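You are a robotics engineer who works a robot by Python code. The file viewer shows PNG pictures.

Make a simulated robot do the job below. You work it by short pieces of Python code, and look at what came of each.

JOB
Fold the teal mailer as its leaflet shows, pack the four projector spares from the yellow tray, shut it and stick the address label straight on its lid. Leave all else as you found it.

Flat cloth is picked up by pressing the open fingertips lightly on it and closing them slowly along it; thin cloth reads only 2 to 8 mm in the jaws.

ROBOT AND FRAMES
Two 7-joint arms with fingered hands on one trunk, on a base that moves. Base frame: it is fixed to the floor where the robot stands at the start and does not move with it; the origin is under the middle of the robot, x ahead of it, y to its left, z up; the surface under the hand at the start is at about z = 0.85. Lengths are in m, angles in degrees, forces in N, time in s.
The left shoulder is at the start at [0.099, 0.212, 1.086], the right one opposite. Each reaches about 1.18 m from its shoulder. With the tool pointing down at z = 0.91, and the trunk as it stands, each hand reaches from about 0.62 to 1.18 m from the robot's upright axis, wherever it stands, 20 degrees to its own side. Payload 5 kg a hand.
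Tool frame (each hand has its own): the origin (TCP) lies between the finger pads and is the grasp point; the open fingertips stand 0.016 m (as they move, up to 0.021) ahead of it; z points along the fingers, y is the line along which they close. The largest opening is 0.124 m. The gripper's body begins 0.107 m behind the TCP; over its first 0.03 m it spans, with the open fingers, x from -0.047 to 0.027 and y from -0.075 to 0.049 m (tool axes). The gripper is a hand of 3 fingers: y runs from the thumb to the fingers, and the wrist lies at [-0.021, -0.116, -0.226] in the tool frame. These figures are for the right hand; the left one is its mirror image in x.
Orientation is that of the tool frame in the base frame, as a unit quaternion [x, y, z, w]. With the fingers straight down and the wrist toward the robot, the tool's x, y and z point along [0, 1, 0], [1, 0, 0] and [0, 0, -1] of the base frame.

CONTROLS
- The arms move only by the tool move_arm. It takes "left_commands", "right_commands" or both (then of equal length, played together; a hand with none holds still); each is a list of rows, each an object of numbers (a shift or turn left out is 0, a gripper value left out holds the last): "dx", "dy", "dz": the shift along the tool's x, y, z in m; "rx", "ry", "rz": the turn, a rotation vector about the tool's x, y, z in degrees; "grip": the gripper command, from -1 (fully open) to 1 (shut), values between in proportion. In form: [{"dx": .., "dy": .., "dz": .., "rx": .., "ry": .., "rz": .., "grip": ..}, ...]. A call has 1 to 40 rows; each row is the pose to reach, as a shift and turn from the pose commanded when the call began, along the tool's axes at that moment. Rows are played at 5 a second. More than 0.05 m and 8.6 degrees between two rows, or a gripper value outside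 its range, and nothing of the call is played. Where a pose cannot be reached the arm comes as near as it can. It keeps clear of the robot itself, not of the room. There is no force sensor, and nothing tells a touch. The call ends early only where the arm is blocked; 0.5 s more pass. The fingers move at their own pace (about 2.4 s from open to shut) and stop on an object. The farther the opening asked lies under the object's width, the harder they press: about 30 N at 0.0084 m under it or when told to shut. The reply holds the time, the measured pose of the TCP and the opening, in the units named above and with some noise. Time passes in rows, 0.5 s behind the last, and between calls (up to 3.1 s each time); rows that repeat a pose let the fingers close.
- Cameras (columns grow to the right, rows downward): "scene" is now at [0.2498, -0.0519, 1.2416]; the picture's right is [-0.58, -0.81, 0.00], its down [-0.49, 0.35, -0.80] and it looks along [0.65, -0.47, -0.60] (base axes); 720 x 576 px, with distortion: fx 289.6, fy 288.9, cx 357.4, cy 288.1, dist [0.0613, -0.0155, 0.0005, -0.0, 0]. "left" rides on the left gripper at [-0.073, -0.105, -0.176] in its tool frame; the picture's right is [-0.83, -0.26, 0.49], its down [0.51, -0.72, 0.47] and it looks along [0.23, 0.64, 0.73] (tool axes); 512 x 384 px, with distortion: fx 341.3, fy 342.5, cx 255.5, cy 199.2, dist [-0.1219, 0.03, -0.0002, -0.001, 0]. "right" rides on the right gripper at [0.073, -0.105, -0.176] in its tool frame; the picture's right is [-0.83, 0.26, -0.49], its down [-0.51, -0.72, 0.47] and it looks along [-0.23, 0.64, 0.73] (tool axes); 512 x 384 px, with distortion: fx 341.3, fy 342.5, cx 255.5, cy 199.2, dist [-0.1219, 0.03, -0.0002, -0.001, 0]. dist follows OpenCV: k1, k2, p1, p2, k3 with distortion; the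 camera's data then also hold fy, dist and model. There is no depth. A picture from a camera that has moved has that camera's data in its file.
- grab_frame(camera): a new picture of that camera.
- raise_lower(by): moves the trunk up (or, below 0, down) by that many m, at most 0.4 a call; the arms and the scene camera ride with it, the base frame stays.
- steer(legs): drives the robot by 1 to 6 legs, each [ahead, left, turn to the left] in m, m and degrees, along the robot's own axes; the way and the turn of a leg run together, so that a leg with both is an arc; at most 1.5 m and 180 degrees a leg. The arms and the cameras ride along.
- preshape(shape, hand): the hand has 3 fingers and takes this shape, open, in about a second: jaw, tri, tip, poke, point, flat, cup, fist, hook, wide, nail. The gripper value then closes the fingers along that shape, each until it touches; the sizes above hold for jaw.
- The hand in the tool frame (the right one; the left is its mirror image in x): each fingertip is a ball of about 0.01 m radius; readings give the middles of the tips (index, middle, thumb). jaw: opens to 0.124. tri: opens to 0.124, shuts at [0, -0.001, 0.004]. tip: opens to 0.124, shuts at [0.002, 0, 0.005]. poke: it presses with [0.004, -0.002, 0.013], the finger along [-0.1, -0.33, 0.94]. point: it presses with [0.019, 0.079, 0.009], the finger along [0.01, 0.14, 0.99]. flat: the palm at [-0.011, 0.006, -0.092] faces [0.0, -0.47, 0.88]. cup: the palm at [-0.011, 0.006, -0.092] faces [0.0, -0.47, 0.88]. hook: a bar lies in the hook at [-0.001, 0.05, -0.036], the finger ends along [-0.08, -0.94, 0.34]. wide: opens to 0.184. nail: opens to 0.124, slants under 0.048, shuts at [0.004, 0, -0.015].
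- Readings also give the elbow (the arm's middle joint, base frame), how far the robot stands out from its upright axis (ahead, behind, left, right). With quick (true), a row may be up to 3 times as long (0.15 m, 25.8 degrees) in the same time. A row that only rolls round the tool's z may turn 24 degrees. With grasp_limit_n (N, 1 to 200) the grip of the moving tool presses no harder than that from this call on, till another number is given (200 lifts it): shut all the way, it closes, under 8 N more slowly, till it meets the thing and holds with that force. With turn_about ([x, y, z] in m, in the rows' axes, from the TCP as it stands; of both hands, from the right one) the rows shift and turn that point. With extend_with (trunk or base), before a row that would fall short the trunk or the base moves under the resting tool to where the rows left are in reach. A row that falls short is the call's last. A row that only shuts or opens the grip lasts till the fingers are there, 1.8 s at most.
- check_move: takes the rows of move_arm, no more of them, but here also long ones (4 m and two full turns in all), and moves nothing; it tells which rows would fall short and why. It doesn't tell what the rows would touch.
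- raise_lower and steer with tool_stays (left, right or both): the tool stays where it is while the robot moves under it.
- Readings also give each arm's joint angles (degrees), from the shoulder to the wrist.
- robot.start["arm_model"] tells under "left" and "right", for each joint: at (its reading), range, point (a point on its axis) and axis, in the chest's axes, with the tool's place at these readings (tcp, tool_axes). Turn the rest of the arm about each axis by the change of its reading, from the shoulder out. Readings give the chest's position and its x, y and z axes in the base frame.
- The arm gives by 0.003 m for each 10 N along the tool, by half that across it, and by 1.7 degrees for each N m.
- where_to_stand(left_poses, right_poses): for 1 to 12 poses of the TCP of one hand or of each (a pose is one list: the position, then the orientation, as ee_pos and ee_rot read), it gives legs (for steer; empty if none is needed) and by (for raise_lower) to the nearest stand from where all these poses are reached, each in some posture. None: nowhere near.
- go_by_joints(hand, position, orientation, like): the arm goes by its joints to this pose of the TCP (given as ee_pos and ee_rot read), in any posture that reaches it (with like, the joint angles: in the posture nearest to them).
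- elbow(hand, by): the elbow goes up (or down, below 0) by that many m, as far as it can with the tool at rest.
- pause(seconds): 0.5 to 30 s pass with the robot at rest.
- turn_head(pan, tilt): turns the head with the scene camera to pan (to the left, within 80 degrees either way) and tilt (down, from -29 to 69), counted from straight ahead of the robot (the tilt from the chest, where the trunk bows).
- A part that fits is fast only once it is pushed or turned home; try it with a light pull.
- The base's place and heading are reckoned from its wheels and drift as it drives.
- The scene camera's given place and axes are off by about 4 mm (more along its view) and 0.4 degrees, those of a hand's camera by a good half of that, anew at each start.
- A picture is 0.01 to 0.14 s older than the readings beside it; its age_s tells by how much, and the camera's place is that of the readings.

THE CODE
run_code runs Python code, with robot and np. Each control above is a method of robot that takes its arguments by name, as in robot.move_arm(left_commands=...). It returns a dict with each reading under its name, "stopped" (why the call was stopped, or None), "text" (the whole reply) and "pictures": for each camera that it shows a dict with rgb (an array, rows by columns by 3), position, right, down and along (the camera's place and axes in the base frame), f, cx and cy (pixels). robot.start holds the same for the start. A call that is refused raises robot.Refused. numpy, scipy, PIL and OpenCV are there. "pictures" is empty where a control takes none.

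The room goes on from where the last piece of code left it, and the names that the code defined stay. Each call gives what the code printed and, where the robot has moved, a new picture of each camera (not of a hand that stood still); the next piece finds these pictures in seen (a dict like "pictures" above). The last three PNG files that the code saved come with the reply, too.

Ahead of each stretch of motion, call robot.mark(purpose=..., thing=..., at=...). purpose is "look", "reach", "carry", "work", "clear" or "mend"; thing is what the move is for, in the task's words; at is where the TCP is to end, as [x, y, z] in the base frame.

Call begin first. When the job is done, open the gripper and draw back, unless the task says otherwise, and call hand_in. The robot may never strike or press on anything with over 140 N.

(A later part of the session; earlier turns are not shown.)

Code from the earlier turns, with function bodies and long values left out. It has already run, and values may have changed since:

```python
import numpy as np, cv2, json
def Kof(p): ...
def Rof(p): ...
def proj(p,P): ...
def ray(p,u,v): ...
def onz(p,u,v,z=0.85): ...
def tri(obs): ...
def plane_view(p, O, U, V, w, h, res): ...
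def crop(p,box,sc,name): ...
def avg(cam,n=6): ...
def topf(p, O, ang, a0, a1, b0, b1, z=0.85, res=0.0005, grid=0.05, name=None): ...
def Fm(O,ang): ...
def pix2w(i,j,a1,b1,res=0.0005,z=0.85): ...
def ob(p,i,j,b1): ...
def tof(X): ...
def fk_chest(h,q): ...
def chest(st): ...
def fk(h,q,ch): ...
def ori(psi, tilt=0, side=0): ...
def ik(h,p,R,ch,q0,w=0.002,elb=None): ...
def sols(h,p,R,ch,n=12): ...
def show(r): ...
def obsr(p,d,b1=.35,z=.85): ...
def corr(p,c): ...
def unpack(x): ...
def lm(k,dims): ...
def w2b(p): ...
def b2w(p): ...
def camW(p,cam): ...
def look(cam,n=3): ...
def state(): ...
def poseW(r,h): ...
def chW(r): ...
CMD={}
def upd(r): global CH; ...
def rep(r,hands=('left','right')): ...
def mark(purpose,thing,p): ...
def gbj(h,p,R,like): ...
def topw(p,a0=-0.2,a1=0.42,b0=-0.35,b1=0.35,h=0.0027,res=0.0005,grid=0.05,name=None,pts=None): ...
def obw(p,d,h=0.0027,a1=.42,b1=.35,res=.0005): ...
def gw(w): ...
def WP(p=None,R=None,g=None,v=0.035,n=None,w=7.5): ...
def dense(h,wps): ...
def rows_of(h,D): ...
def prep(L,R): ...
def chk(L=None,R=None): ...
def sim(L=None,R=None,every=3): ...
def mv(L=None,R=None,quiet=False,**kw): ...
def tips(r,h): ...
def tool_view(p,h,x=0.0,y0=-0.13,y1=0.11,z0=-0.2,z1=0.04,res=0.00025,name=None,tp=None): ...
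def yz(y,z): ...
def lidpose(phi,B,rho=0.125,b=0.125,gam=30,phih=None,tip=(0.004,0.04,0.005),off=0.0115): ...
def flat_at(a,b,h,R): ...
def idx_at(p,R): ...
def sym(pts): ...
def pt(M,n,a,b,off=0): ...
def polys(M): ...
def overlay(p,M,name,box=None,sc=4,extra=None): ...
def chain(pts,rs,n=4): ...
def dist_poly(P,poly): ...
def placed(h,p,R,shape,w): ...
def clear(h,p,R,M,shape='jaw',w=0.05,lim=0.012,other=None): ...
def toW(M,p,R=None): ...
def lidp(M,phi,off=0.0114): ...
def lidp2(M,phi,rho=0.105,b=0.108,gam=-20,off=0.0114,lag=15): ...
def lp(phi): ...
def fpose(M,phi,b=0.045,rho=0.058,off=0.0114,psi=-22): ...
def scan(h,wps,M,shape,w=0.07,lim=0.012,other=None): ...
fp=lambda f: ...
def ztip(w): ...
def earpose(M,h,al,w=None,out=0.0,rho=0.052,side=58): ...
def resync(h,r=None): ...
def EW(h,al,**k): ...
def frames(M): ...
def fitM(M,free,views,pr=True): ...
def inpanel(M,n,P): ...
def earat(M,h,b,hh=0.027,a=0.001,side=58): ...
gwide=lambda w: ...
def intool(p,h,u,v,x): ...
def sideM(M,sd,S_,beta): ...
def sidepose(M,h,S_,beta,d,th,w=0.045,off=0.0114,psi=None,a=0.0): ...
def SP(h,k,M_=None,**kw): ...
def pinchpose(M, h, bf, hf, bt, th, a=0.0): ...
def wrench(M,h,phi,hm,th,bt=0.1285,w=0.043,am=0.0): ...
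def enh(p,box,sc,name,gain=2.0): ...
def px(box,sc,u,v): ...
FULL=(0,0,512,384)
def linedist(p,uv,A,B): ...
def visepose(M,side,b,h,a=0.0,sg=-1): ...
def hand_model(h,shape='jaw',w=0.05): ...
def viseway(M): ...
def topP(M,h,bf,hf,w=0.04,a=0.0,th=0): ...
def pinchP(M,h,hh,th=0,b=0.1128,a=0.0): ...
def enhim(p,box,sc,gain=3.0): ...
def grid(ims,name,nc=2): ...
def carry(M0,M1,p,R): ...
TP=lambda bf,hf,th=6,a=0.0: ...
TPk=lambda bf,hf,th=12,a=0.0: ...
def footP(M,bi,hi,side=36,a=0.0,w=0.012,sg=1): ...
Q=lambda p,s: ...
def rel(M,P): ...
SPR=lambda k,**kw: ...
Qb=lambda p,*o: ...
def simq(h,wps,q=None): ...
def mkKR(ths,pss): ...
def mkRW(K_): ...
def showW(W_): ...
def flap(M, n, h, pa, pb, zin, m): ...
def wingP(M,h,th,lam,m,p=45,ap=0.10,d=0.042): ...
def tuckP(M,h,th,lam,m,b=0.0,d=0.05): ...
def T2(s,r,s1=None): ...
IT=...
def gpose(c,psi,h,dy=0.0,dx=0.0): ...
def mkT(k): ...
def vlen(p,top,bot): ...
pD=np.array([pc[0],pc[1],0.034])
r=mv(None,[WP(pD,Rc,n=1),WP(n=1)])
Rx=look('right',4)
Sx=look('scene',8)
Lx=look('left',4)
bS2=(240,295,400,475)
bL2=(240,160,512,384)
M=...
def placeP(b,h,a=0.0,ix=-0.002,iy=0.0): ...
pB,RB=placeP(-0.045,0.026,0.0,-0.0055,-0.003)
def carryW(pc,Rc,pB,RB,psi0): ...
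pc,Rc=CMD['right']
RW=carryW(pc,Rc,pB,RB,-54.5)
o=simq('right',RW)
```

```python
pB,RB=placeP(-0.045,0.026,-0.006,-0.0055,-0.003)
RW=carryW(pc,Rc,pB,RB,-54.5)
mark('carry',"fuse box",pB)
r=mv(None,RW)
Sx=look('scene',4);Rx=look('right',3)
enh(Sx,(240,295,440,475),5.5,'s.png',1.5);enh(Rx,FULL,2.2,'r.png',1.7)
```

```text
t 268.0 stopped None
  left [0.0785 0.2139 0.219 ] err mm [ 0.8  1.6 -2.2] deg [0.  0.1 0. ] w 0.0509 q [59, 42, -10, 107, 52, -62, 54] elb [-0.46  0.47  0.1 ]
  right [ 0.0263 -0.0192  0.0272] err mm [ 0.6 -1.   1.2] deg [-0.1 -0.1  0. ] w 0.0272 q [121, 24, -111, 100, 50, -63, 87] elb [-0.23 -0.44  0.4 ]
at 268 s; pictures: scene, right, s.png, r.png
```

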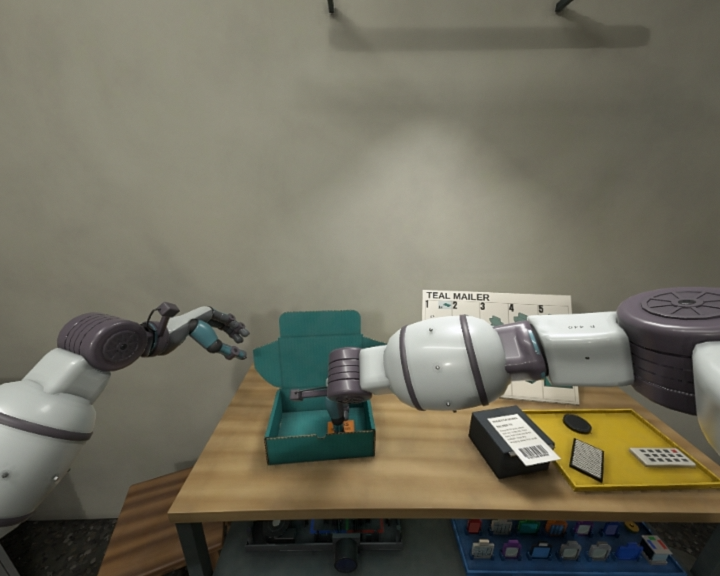

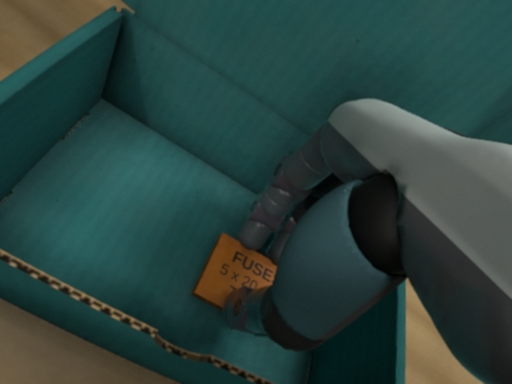

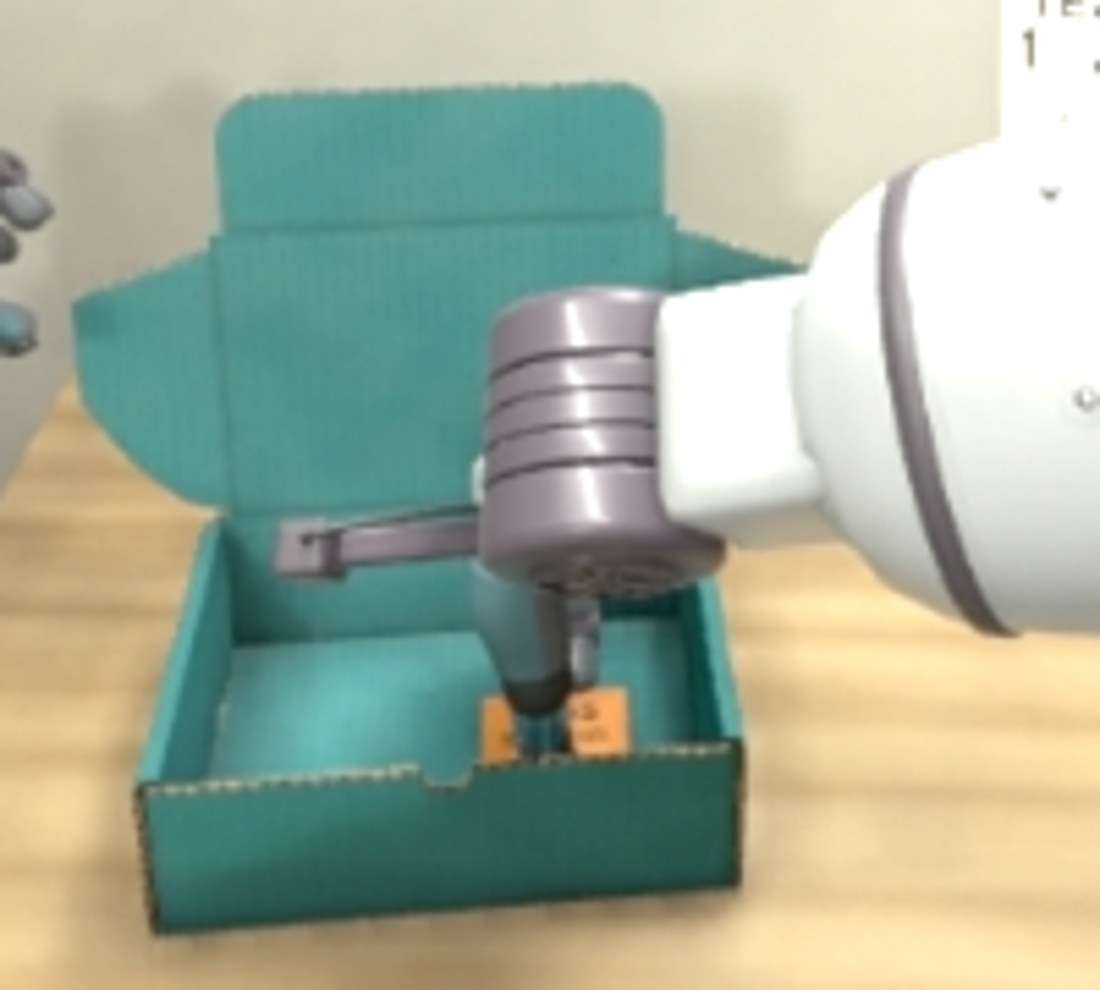

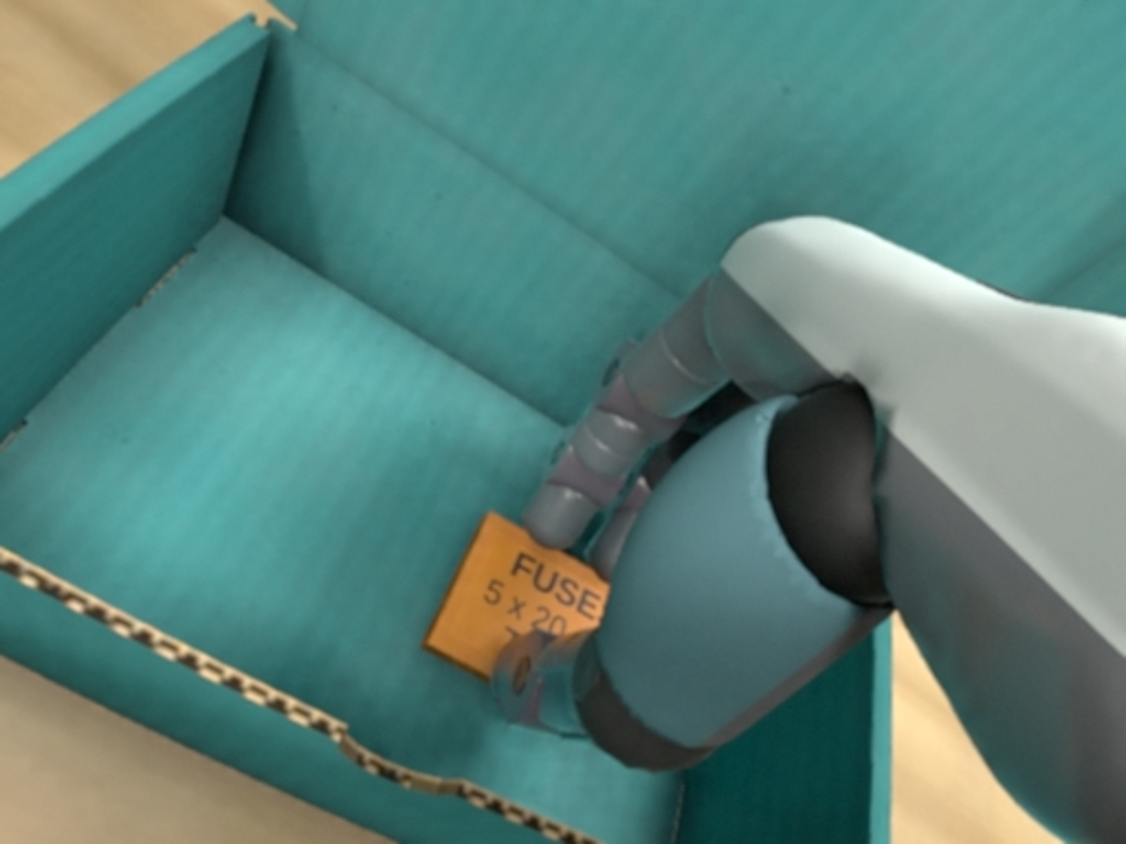

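```python
def outW(pB,RB,w0,pU,RU,psi1,w1,dn=0.0):
    s1=M['yaw']*0.7+psi1*0.3;s2=M['yaw']*0.15+psi1*0.85
    A=[WP(pB+[0,0,-dn],RB,g=gwide(w0),n=2),WP(pB+[-0.001,0,0.012],n=1),WP(pB*[1,1,0]+[-0.005,0,0.085],v=0.035)]
    B=[WP(pB*[1,1,0]+[-0.015,-0.035,0.122],v=0.04),WP([0.0,-0.25,0.13],ori(s1),g=gwide(w1),v=0.047),WP([pU[0]*0.8,pU[1]+0.07,0.128],ori(s2),v=0.047),WP(pU+[0,0.012,0.028],RU,v=0.04),WP(pU,RU,v=0.03)]
    return A,B
pU,RU=gpose(IT['filter']['c'],49,0.065)
A,B=outW(pB,RB,0.044,pU,RU,49,0.066,0.001)
scan('right',A+B,M,'jaw',0.044,0.003);chk(None,A+B)
o=simq('right',A+B)
for q,e,el in o[2::4]+o[-1:]: print('   ',q.round(0),round(e*1000,1),el.round(2))
```

```text
22 rows: every row is in reach
right fingertips at the last pose, as now bent (base frame): [[0.519, -0.681, 0.91], [0.531, -0.702, 0.91], [0.481, -0.712, 0.912]]
    [ 122.   24. -110.  100.   51.  -63.   87.] 0.0 [-0.23 -0.44  0.41]
    [ 128.   30. -108.  106.   58.  -66.   83.] 0.0 [-0.26 -0.48  0.46]
    [ 131.   49. -111.  112.   62.  -53.   59.] 0.0 [-0.35 -0.62  0.45]
    [ 132.   66. -112.  108.   84.  -44.   15.] 0.0 [-0.46 -0.7   0.43]
    [ 127.   76. -108.   96.  112.  -49.  -35.] 0.0 [-0.53 -0.73  0.4 ]
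    [ 123.   76. -108.   91.  118.  -49.  -48.] 0.0 [-0.54 -0.73  0.39]
at 268 s; pictures: scene
```

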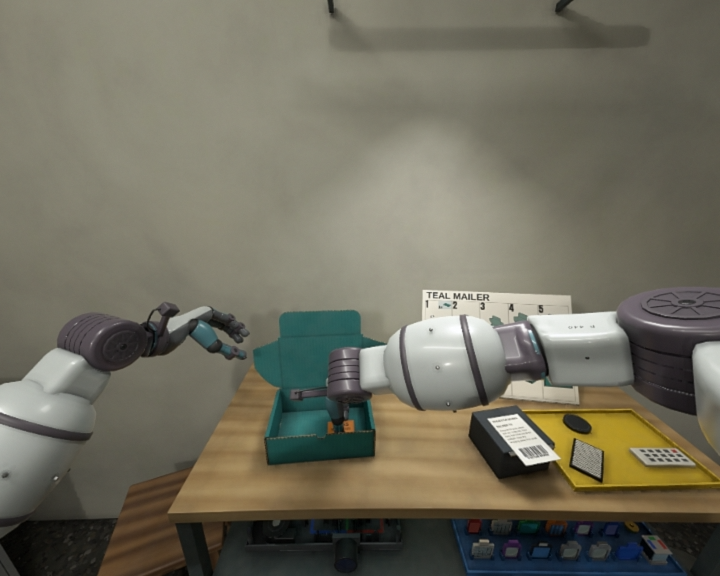

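```python
def mv2(A,B,mA,mB,L=None,**kw):
    mark(*mA);mv(None,A,quiet=True,**kw);mark(*mB);return mv(L,B)
mark('reach',"filter",pU)
r=mv(None,A+B)
Sx=look('scene',4);R7=look('right',4)
enh(Sx,(240,295,440,475),5,'s.png',1.5);crop(R7,FULL,2.2,'r.png')
topw(R7,-0.13,0.10,-0.72,-0.44,h=0.012,res=0.00025,grid=0.02,name='tr.png')
```

```text
t 274.2 stopped None
  left [0.0784 0.2143 0.2191] err mm [ 0.7  1.9 -2.1] deg [0.  0.1 0. ] w 0.0509 q [59, 42, -10, 107, 52, -62, 53] elb [-0.46  0.46  0.1 ]
  right [-0.0482 -0.5597  0.0644] err mm [ 0.8  1.  -0.6] deg [ 0.1 -0.2 -0.4] w 0.0643 q [124, 76, -110, 91, 119, -48, -48] elb [-0.54 -0.73  0.39]
at 274 s; pictures: scene, right, s.png, r.png, tr.png
```

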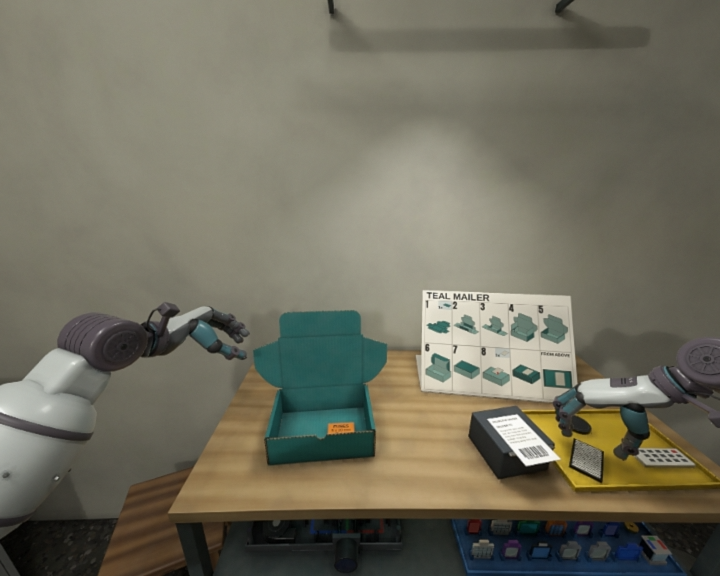

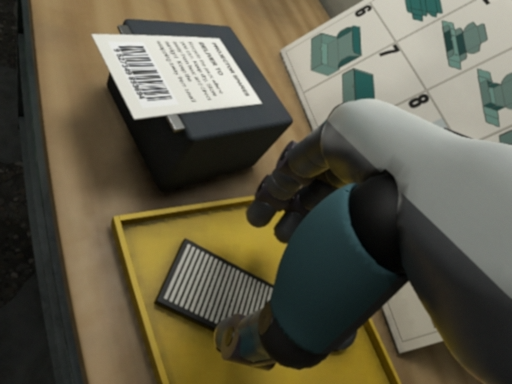

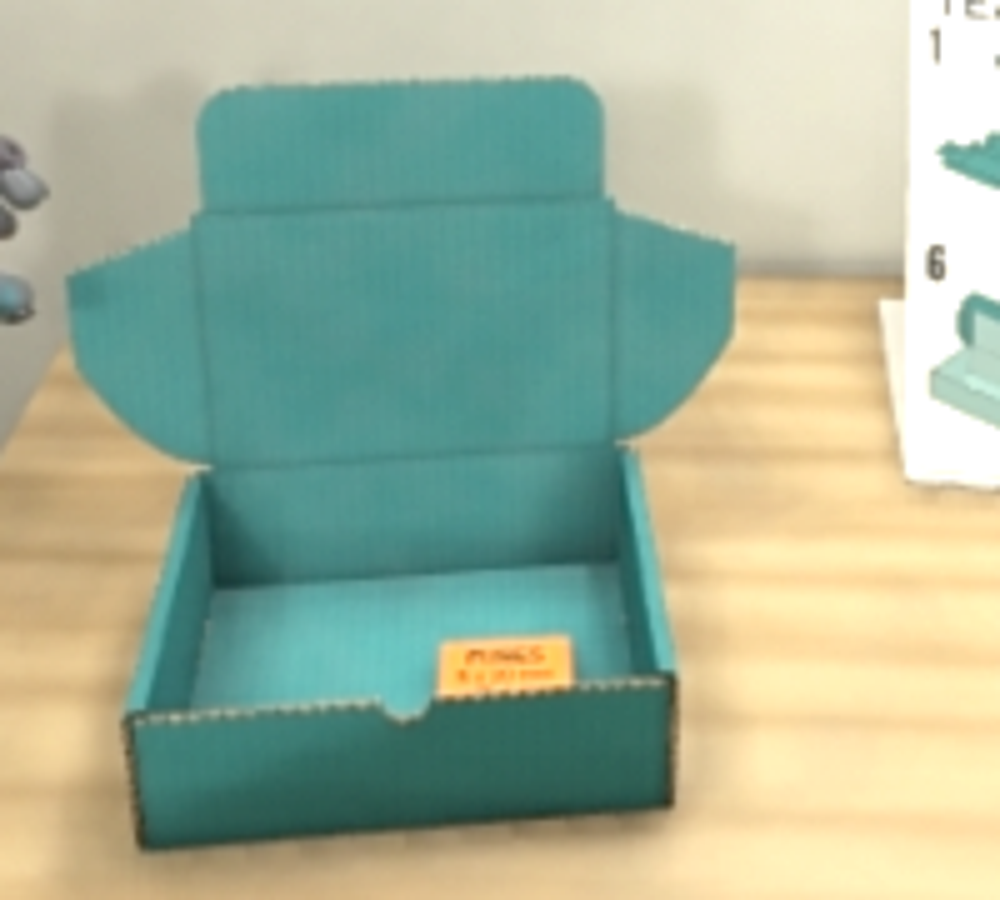

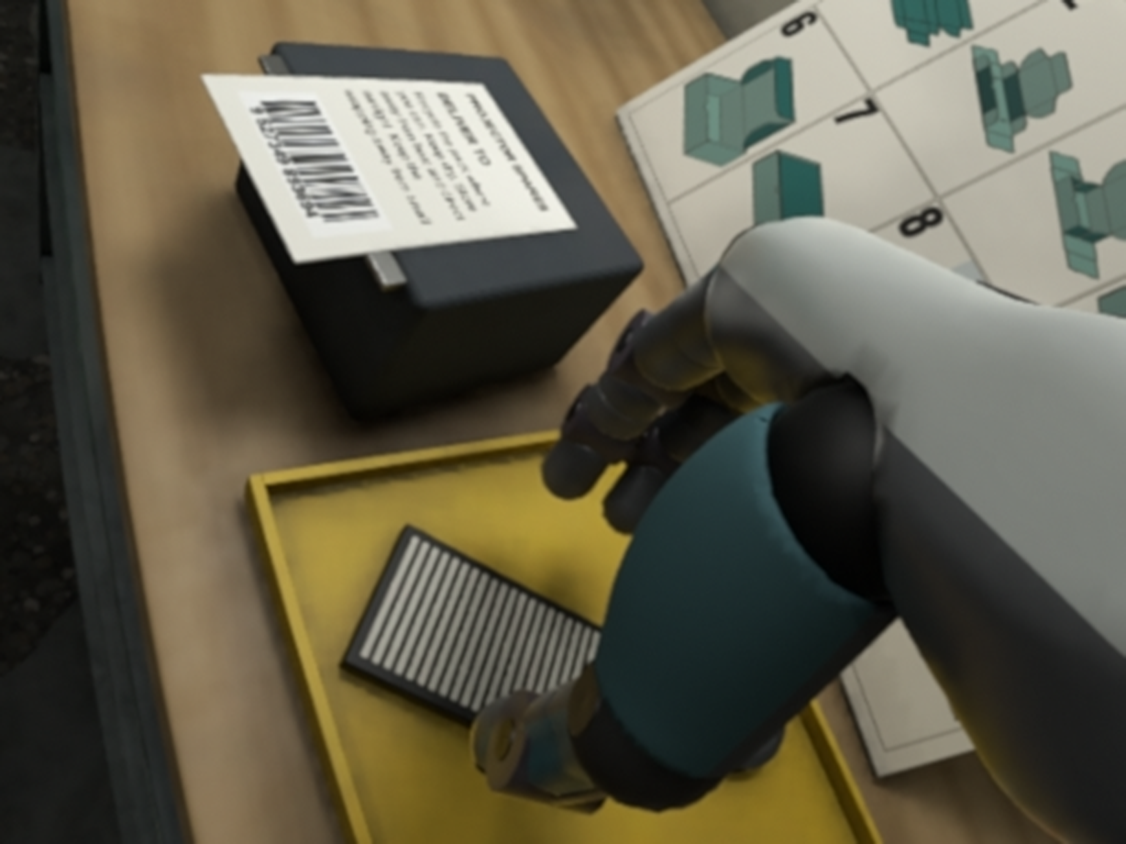

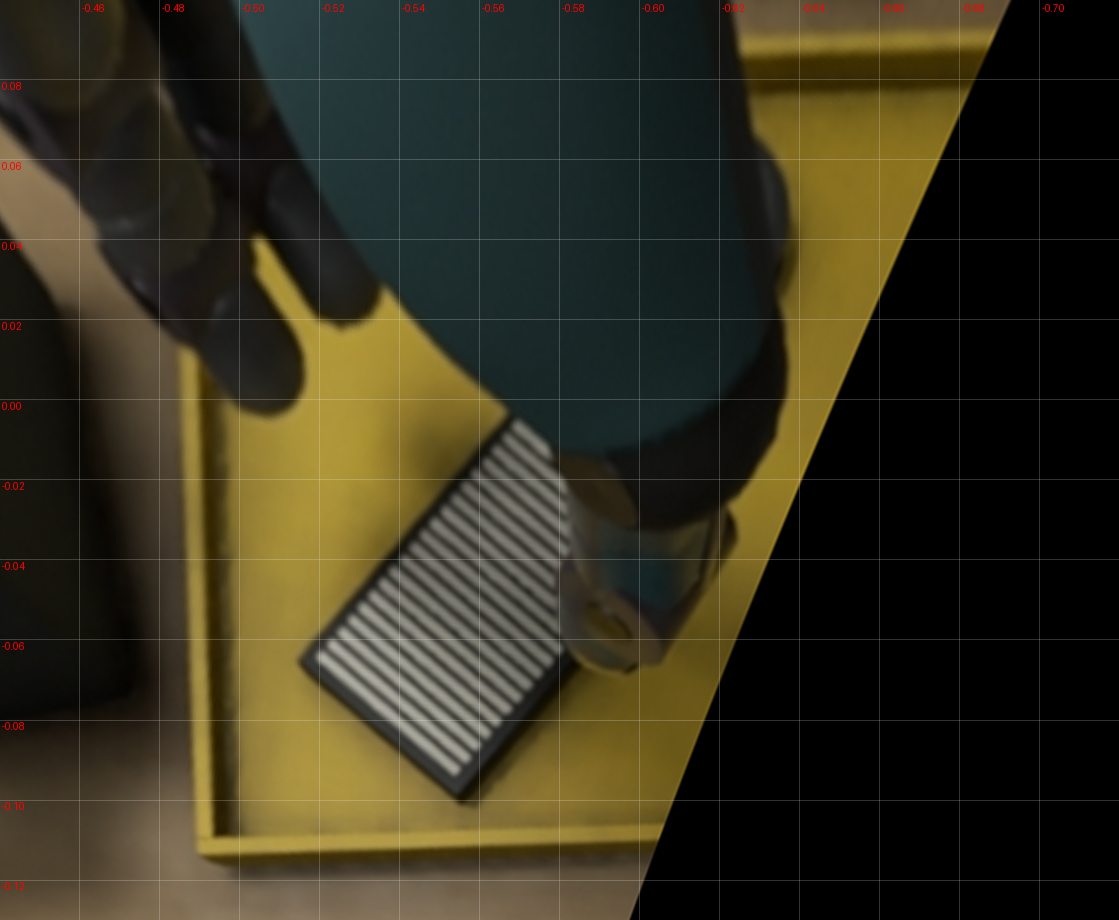

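```python
R7=look('right',8)
def pick(name,c,psi,w0,wlo,whi,dy=0.0,dx=0.0,hh=0.0182,lim=9):
    pG,RG=gpose(c,psi,hh,dy=dy,dx=dx)
    mark('reach',name,pG)
    r=mv(None,[WP(pG+[0,0,0.02],RG,g=gwide(w0),v=0.027),WP(pG+[0,0,0.006],n=1),WP(pG,n=2),WP(g=1.0,n=1),WP(n=1)],grasp_limit_n=lim)
    print(tips(r,'right').round(4))
    if wlo<r['right_width']<whi:
        mark('carry',name,pG+[0,0,0.03])
        r=mv(None,[WP(pG+[0,0,0.014],v=0.0035),WP(pG+[0,0,0.03],v=0.008)])
        print(tips(r,'right').round(4))
    return r
r=pick('filter',[-0.0487,-0.5628],49.7,0.064,0.04,0.06)
Sx=look('scene',4);Rx=look('right',4)
enh(Sx,(545,405,645,495),10,'s.png',1.5);enh(Rx,(130,130,370,384),4,'r.png',1.8)
```

```text
t 276.2 stopped None
  left [0.0781 0.2143 0.2191] err mm [ 0.4  1.9 -2.1] deg [0.  0.1 0. ] w 0.0509 q [59, 42, -10, 107, 52, -62, 53] elb [-0.46  0.46  0.1 ]
  right [-0.0488 -0.5593  0.0202] err mm [1.4 2.2 2. ] deg [ 0.1 -0.  -0.1] w 0.052 q [119, 75, -109, 89, 121, -45, -52] elb [-0.53 -0.72  0.38]
[[-0.0319 -0.5277  0.0154]
 [-0.0148 -0.5449  0.0144]
 [-0.0737 -0.5875  0.0177]]
t 277.9 stopped None
  left [0.0784 0.2139 0.2193] err mm [ 0.8  1.5 -1.9] deg [0.  0.1 0. ] w 0.0509 q [59, 42, -10, 107, 52, -62, 54] elb [-0.46  0.47  0.1 ]
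  right [-0.0513 -0.5612  0.0485] err mm [-1.1  0.3  0.3] deg [ 0.   0.  -0.1] w 0.0225 q [125, 76, -112, 90, 120, -47, -50] elb [-0.53 -0.73  0.39]
[[-0.0443 -0.5407  0.0443]
 [-0.0267 -0.5544  0.0434]
 [-0.0658 -0.5786  0.0449]]
at 278 s; pictures: scene, right, s.png, r.png
```

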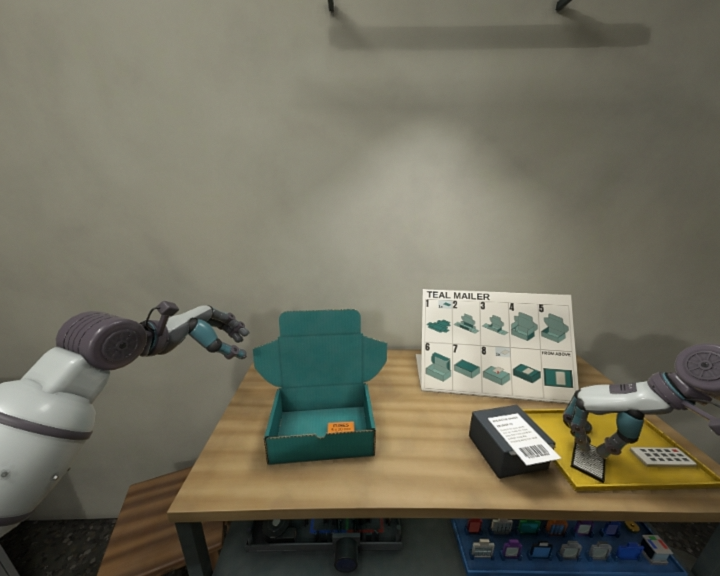

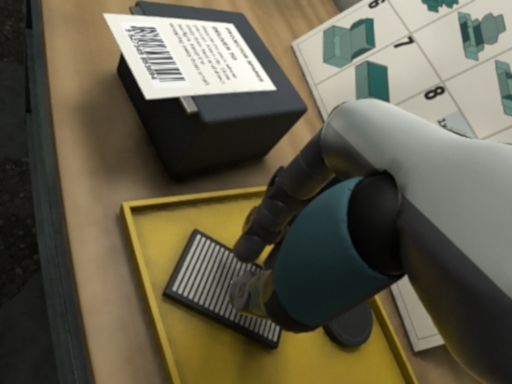

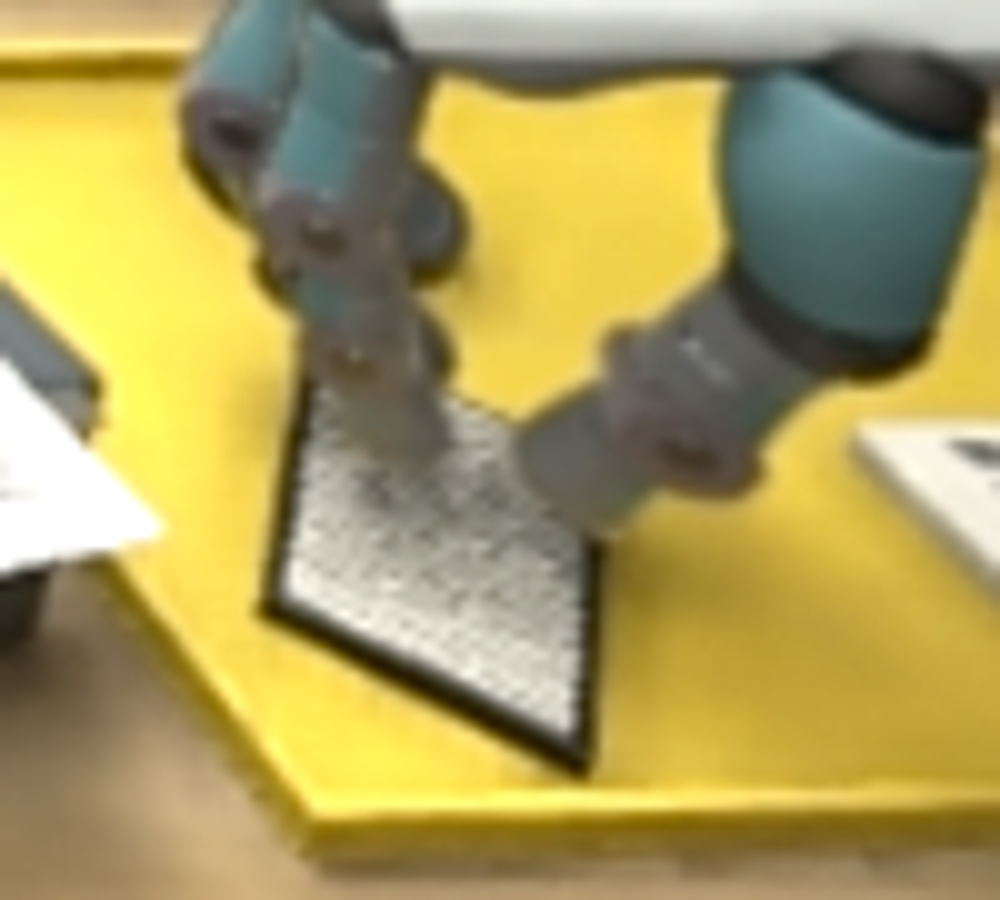

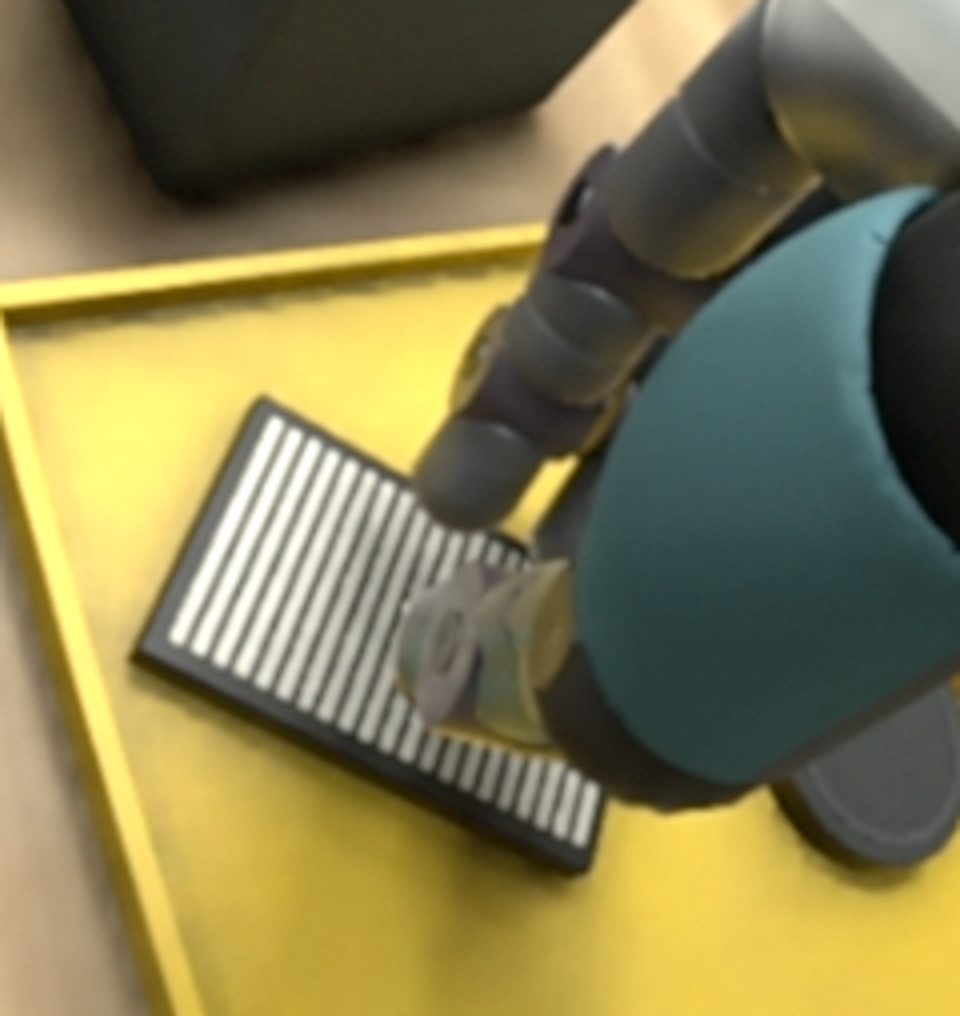

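```python
bq=(130,130,370,384)
P_=[onz(Rx,*px(bq,4,*uv),0.012) for uv in [(262,395),(133,650),(588,855)]];print(np.round(P_,4))
c_=(P_[0]+P_[2])/2;e_=P_[0]-P_[1];l_=P_[2]-P_[1];print(c_.round(4),np.linalg.norm(e_).round(4),np.linalg.norm(l_).round(4),np.degrees(np.arctan2(e_[1],e_[0])).round(1),np.degrees(np.arctan2(l_[1],l_[0])).round(1)+90)
X_,res=tri([(Rx,*px(bq,4,133,650)),(Sx,*px((545,405,645,495),10,590,757))]);print(X_.round(4),res)
X_,res=tri([(Rx,*px(bq,4,262,395)),(Sx,*px((545,405,645,495),10,262,598))]);print(X_.round(4),res)
t0=onz(Rx,*px(bq,4,588,852),0.012);print('t',vlen(Rx,t0,px(bq,4,580,875)))
```

```text
[[-0.0659 -0.5143  0.012 ]
 [-0.1014 -0.5543  0.012 ]
 [-0.032  -0.6095  0.012 ]]
[-0.049  -0.5619  0.012 ] 0.0535 0.0887 48.4 51.6
[-0.1003 -0.5538  0.0104] [[0.7, -0.5], [0.3, 0.3]]
[-0.0654 -0.5137  0.0098] [[-0.6, 0.4], [-0.2, -0.3]]
t 0.0042993903191512195
at 278 s; pictures: none, as the robot has not moved
```

```python
def gpose(c,psi,h,dy=0.0,dx=0.0,tilt=0.0):
    R=ori(psi,tilt);return np.array([c[0],c[1],h])-ori(psi)@[-0.002-dx,-dy,0],R
pG,RG=gpose([-0.049,-0.562],49.7,0.018,tilt=2.5)
mark('mend','filter',pG)
r=mv(None,[WP(pG+[0,0,0.024],RG,g=gwide(0.062),n=4),WP(pG+[0,0,0.006],n=2),WP(pG,n=1),WP(g=1.0,n=1),WP(n=4)],grasp_limit_n=16)
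print(tips(r,'right').round(4),r['right_fingertips'])
Sx=look('scene',4);Rx=look('right',4)
enh(Sx,(545,405,645,495),10,'s.png',1.5);enh(Rx,(130,130,370,384),4,'r.png',1.8)
```

```text
t 282.0 stopped None
  left [0.0769 0.2131 0.2193] err mm [-0.8  0.8 -1.9] deg [-0.   0.1  0. ] w 0.0509 q [59, 42, -10, 107, 52, -62, 54] elb [-0.46  0.47  0.1 ]
  right [-0.0502 -0.5597  0.0226] err mm [0.4 1.  4.6] deg [-0.1  0.5 -0.2] w 0.0431 q [120, 76, -111, 89, 124, -44, -55] elb [-0.53 -0.73  0.38]
[[-0.0392 -0.5344  0.0185]
 [-0.0188 -0.5481  0.0187]
 [-0.0751 -0.5891  0.0178]] [[0.0081, 0.0262, 0.0051], [-0.0163, 0.029, 0.0049], [-0.0001, -0.0387, 0.0034]]
at 282 s; pictures: scene, right, s.png, r.png
```

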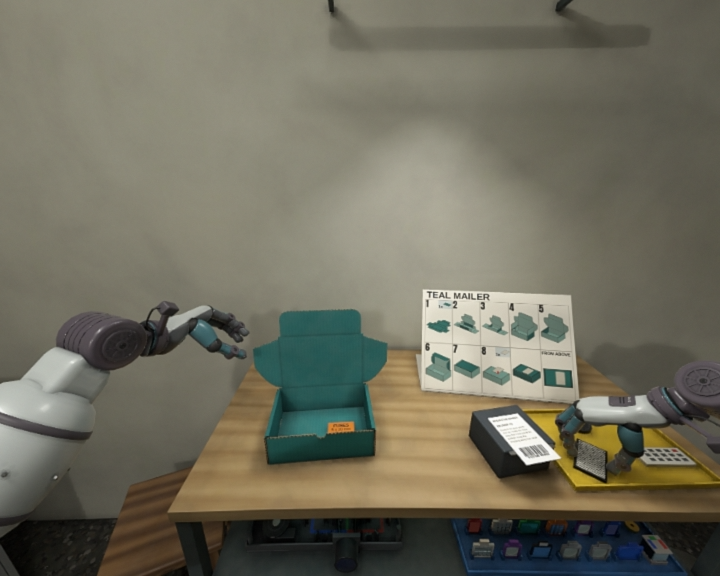

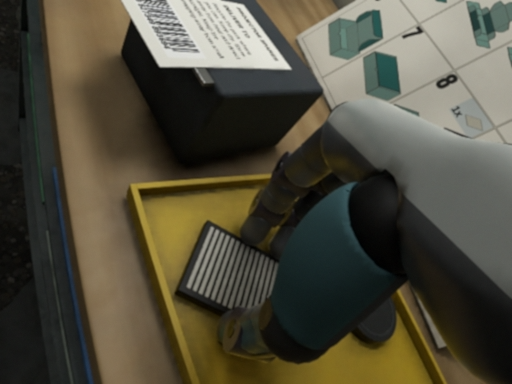

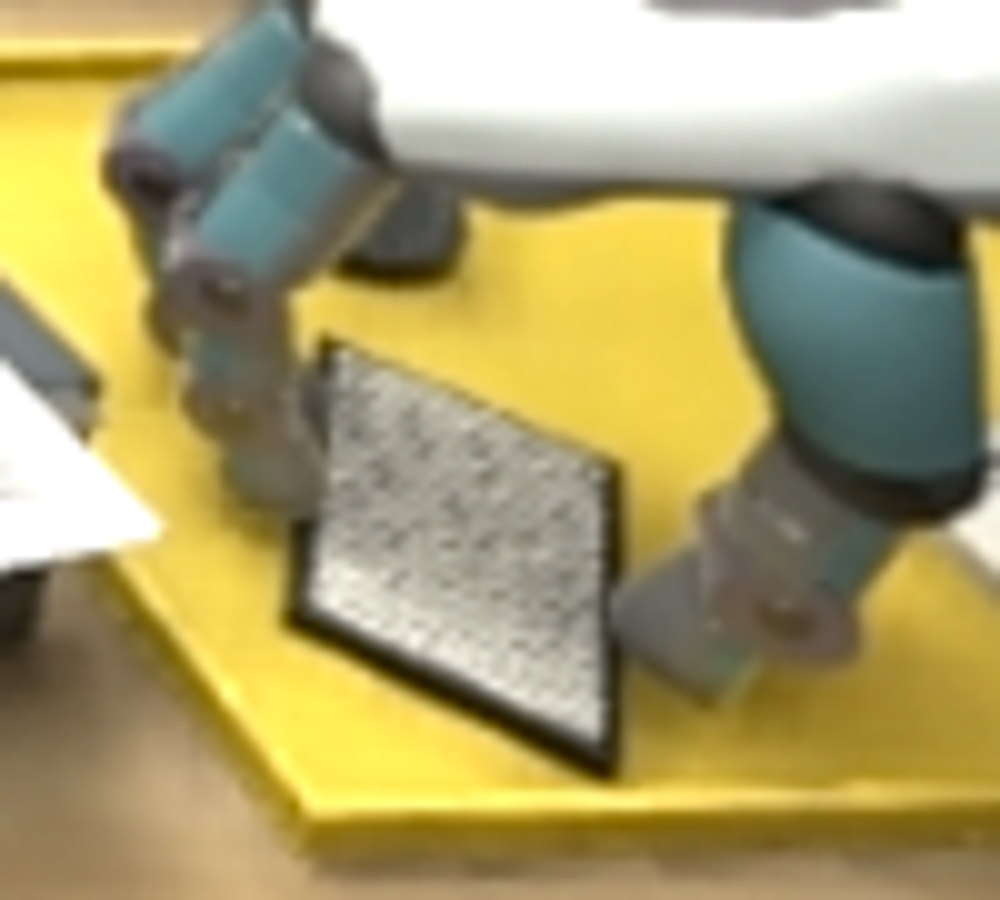

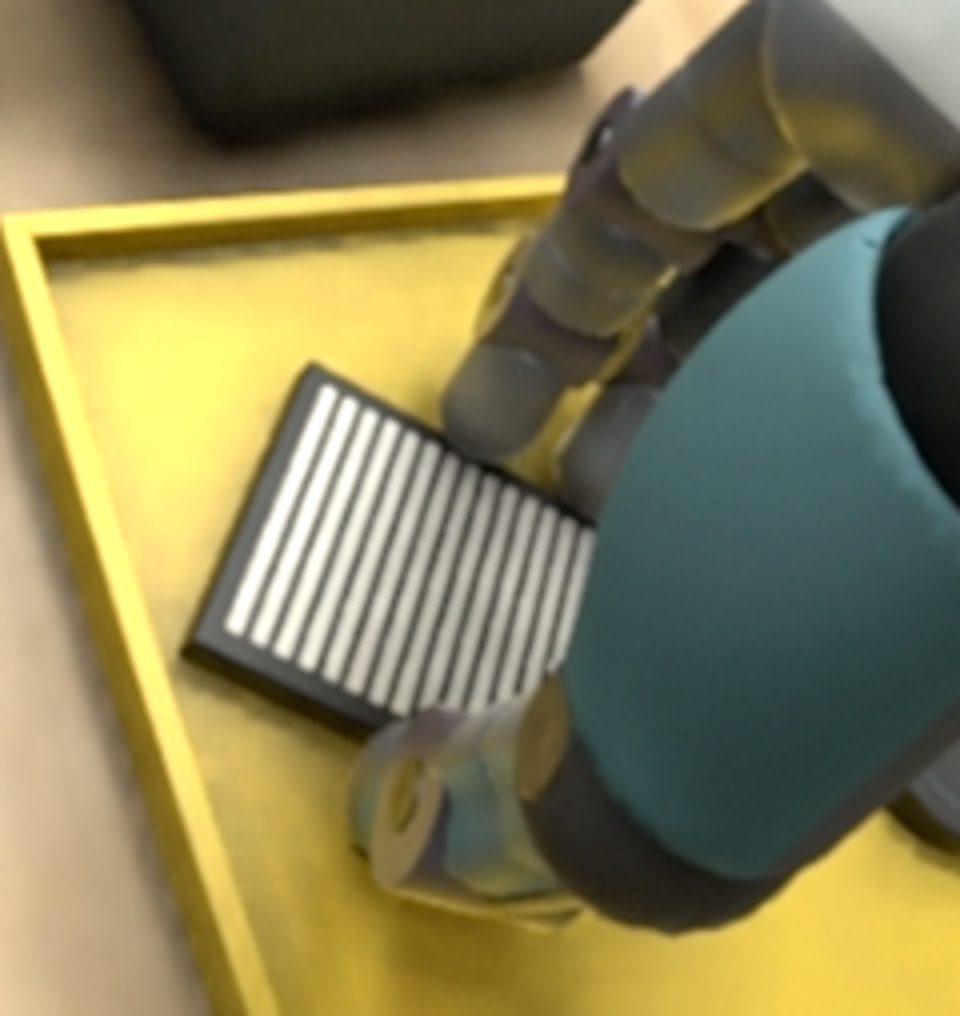

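```python
pG,RG=gpose([-0.049,-0.562],49.7,0.0202,dy=-0.003,tilt=-2.5)
mark('mend','filter',pG)
r=mv(None,[WP(pG+[0,0,0.003],ori(49.7,0),g=gwide(0.06),n=2),WP(pG,RG,n=2),WP(g=1.0,n=1),WP(n=5)],grasp_limit_n=14)
print(tips(r,'right').round(4),r['right_fingertips'])
Sx=look('scene',4);Rx=look('right',4)
enh(Sx,(545,405,645,495),10,'s.png',1.5);enh(Rx,(130,130,370,384),4,'r.png',1.8)
```

```text
t 284.9 stopped None
  left [0.0774 0.2131 0.219 ] err mm [-0.3  0.8 -2.2] deg [0.  0.1 0. ] w 0.0509 q [59, 42, -10, 107, 52, -62, 54] elb [-0.46  0.47  0.1 ]
  right [-0.0529 -0.5608  0.0227] err mm [-0.4  2.2  2.5] deg [-0.2 -0.2 -0.1] w 0.0428 q [122, 74, -112, 90, 118, -46, -49] elb [-0.52 -0.73  0.39]
[[-0.0397 -0.5328  0.0162]
 [-0.0202 -0.5485  0.0166]
 [-0.075  -0.5868  0.0203]] [[0.0081, 0.0301, 0.0052], [-0.0169, 0.0307, 0.0048], [0.0, -0.034, 0.0039]]
at 285 s; pictures: scene, right, s.png, r.png
```

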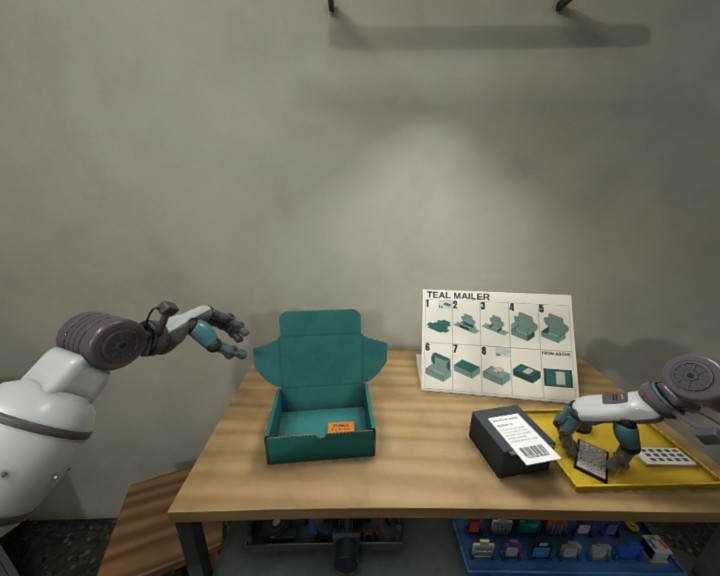

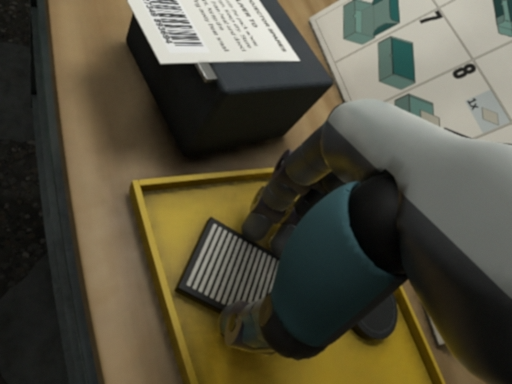

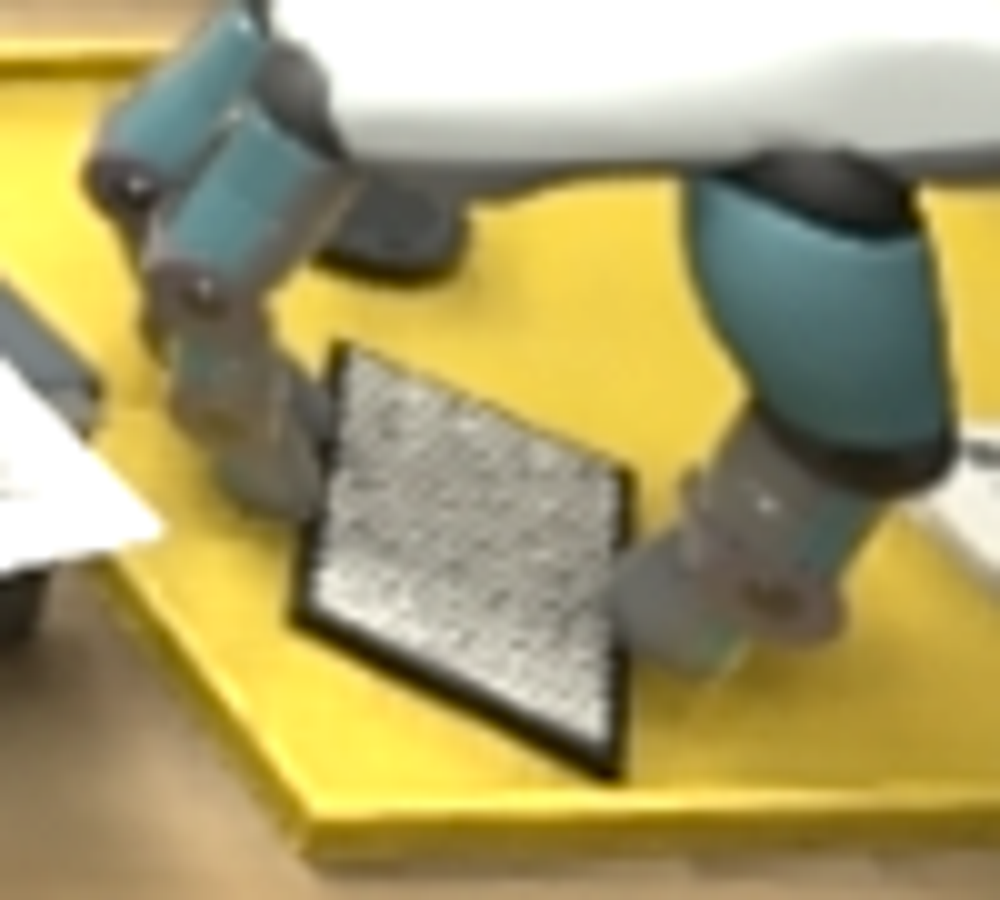

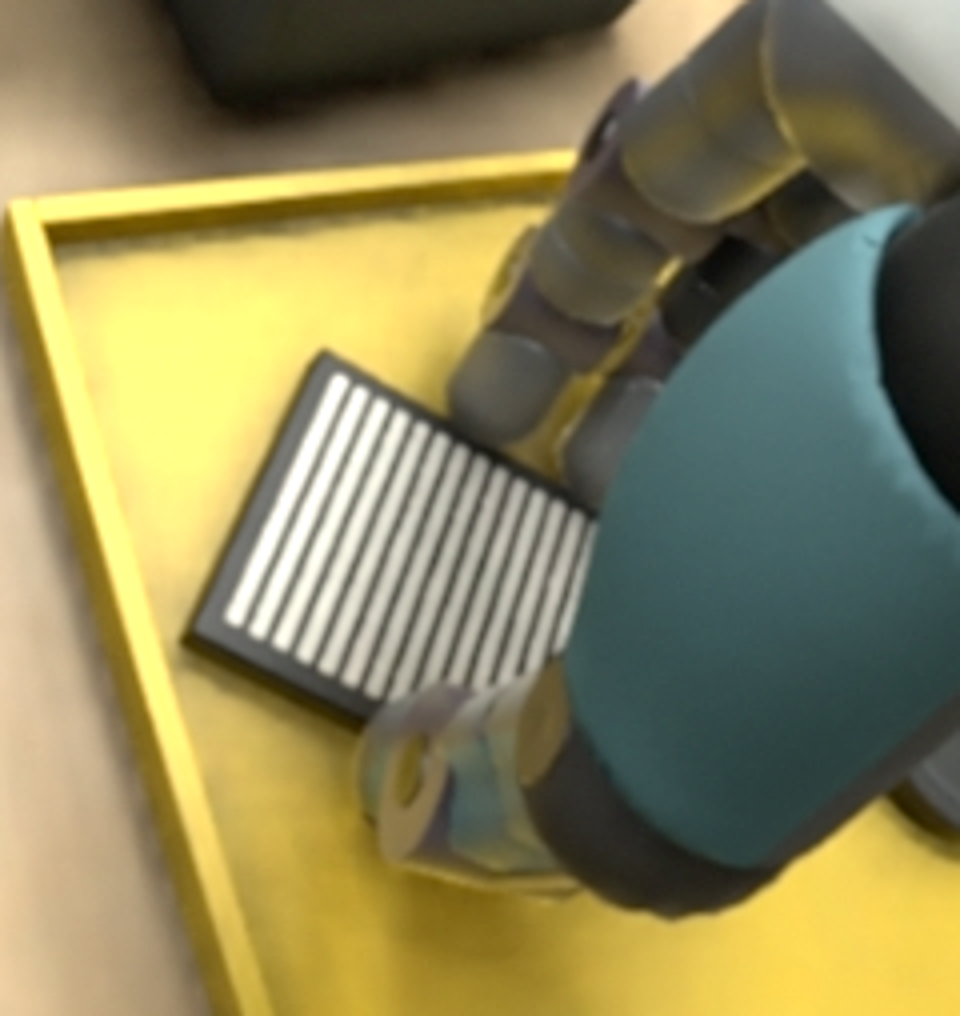

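```python
mark('carry','filter',pG+[0,0,0.03])
r=mv(None,[WP(pG+[0,0,0.010],n=6),WP(pG+[0,0,0.016],n=2),WP(pG+[0,0,0.028],n=2)])
print(tips(r,'right').round(4),r['right_fingertips'])
Sx=look('scene',4);Rx=look('right',4)
enh(Sx,(545,405,645,495),10,'s.png',1.5);enh(Rx,(130,130,370,384),4,'r.png',1.8)
```

```text
t 287.3 stopped None
  left [0.0775 0.2129 0.2191] err mm [-0.2  0.6 -2.1] deg [0.  0.1 0. ] w 0.0509 q [60, 42, -10, 108, 52, -62, 54] elb [-0.46  0.46  0.1 ]
  right [-0.0532 -0.5599  0.0467] err mm [-0.8  3.1 -1.5] deg [-0.2 -0.2 -0.1] w 0.0342 q [127, 75, -114, 91, 118, -48, -48] elb [-0.52 -0.73  0.39]
[[-0.0442 -0.5367  0.0417]
 [-0.0225 -0.5494  0.0404]
 [-0.0715 -0.5814  0.0451]] [[0.0082, 0.0238, 0.0039], [-0.0166, 0.0282, 0.0051], [0.0, -0.0281, 0.0028]]
at 287 s; pictures: scene, right, s.png, r.png
```

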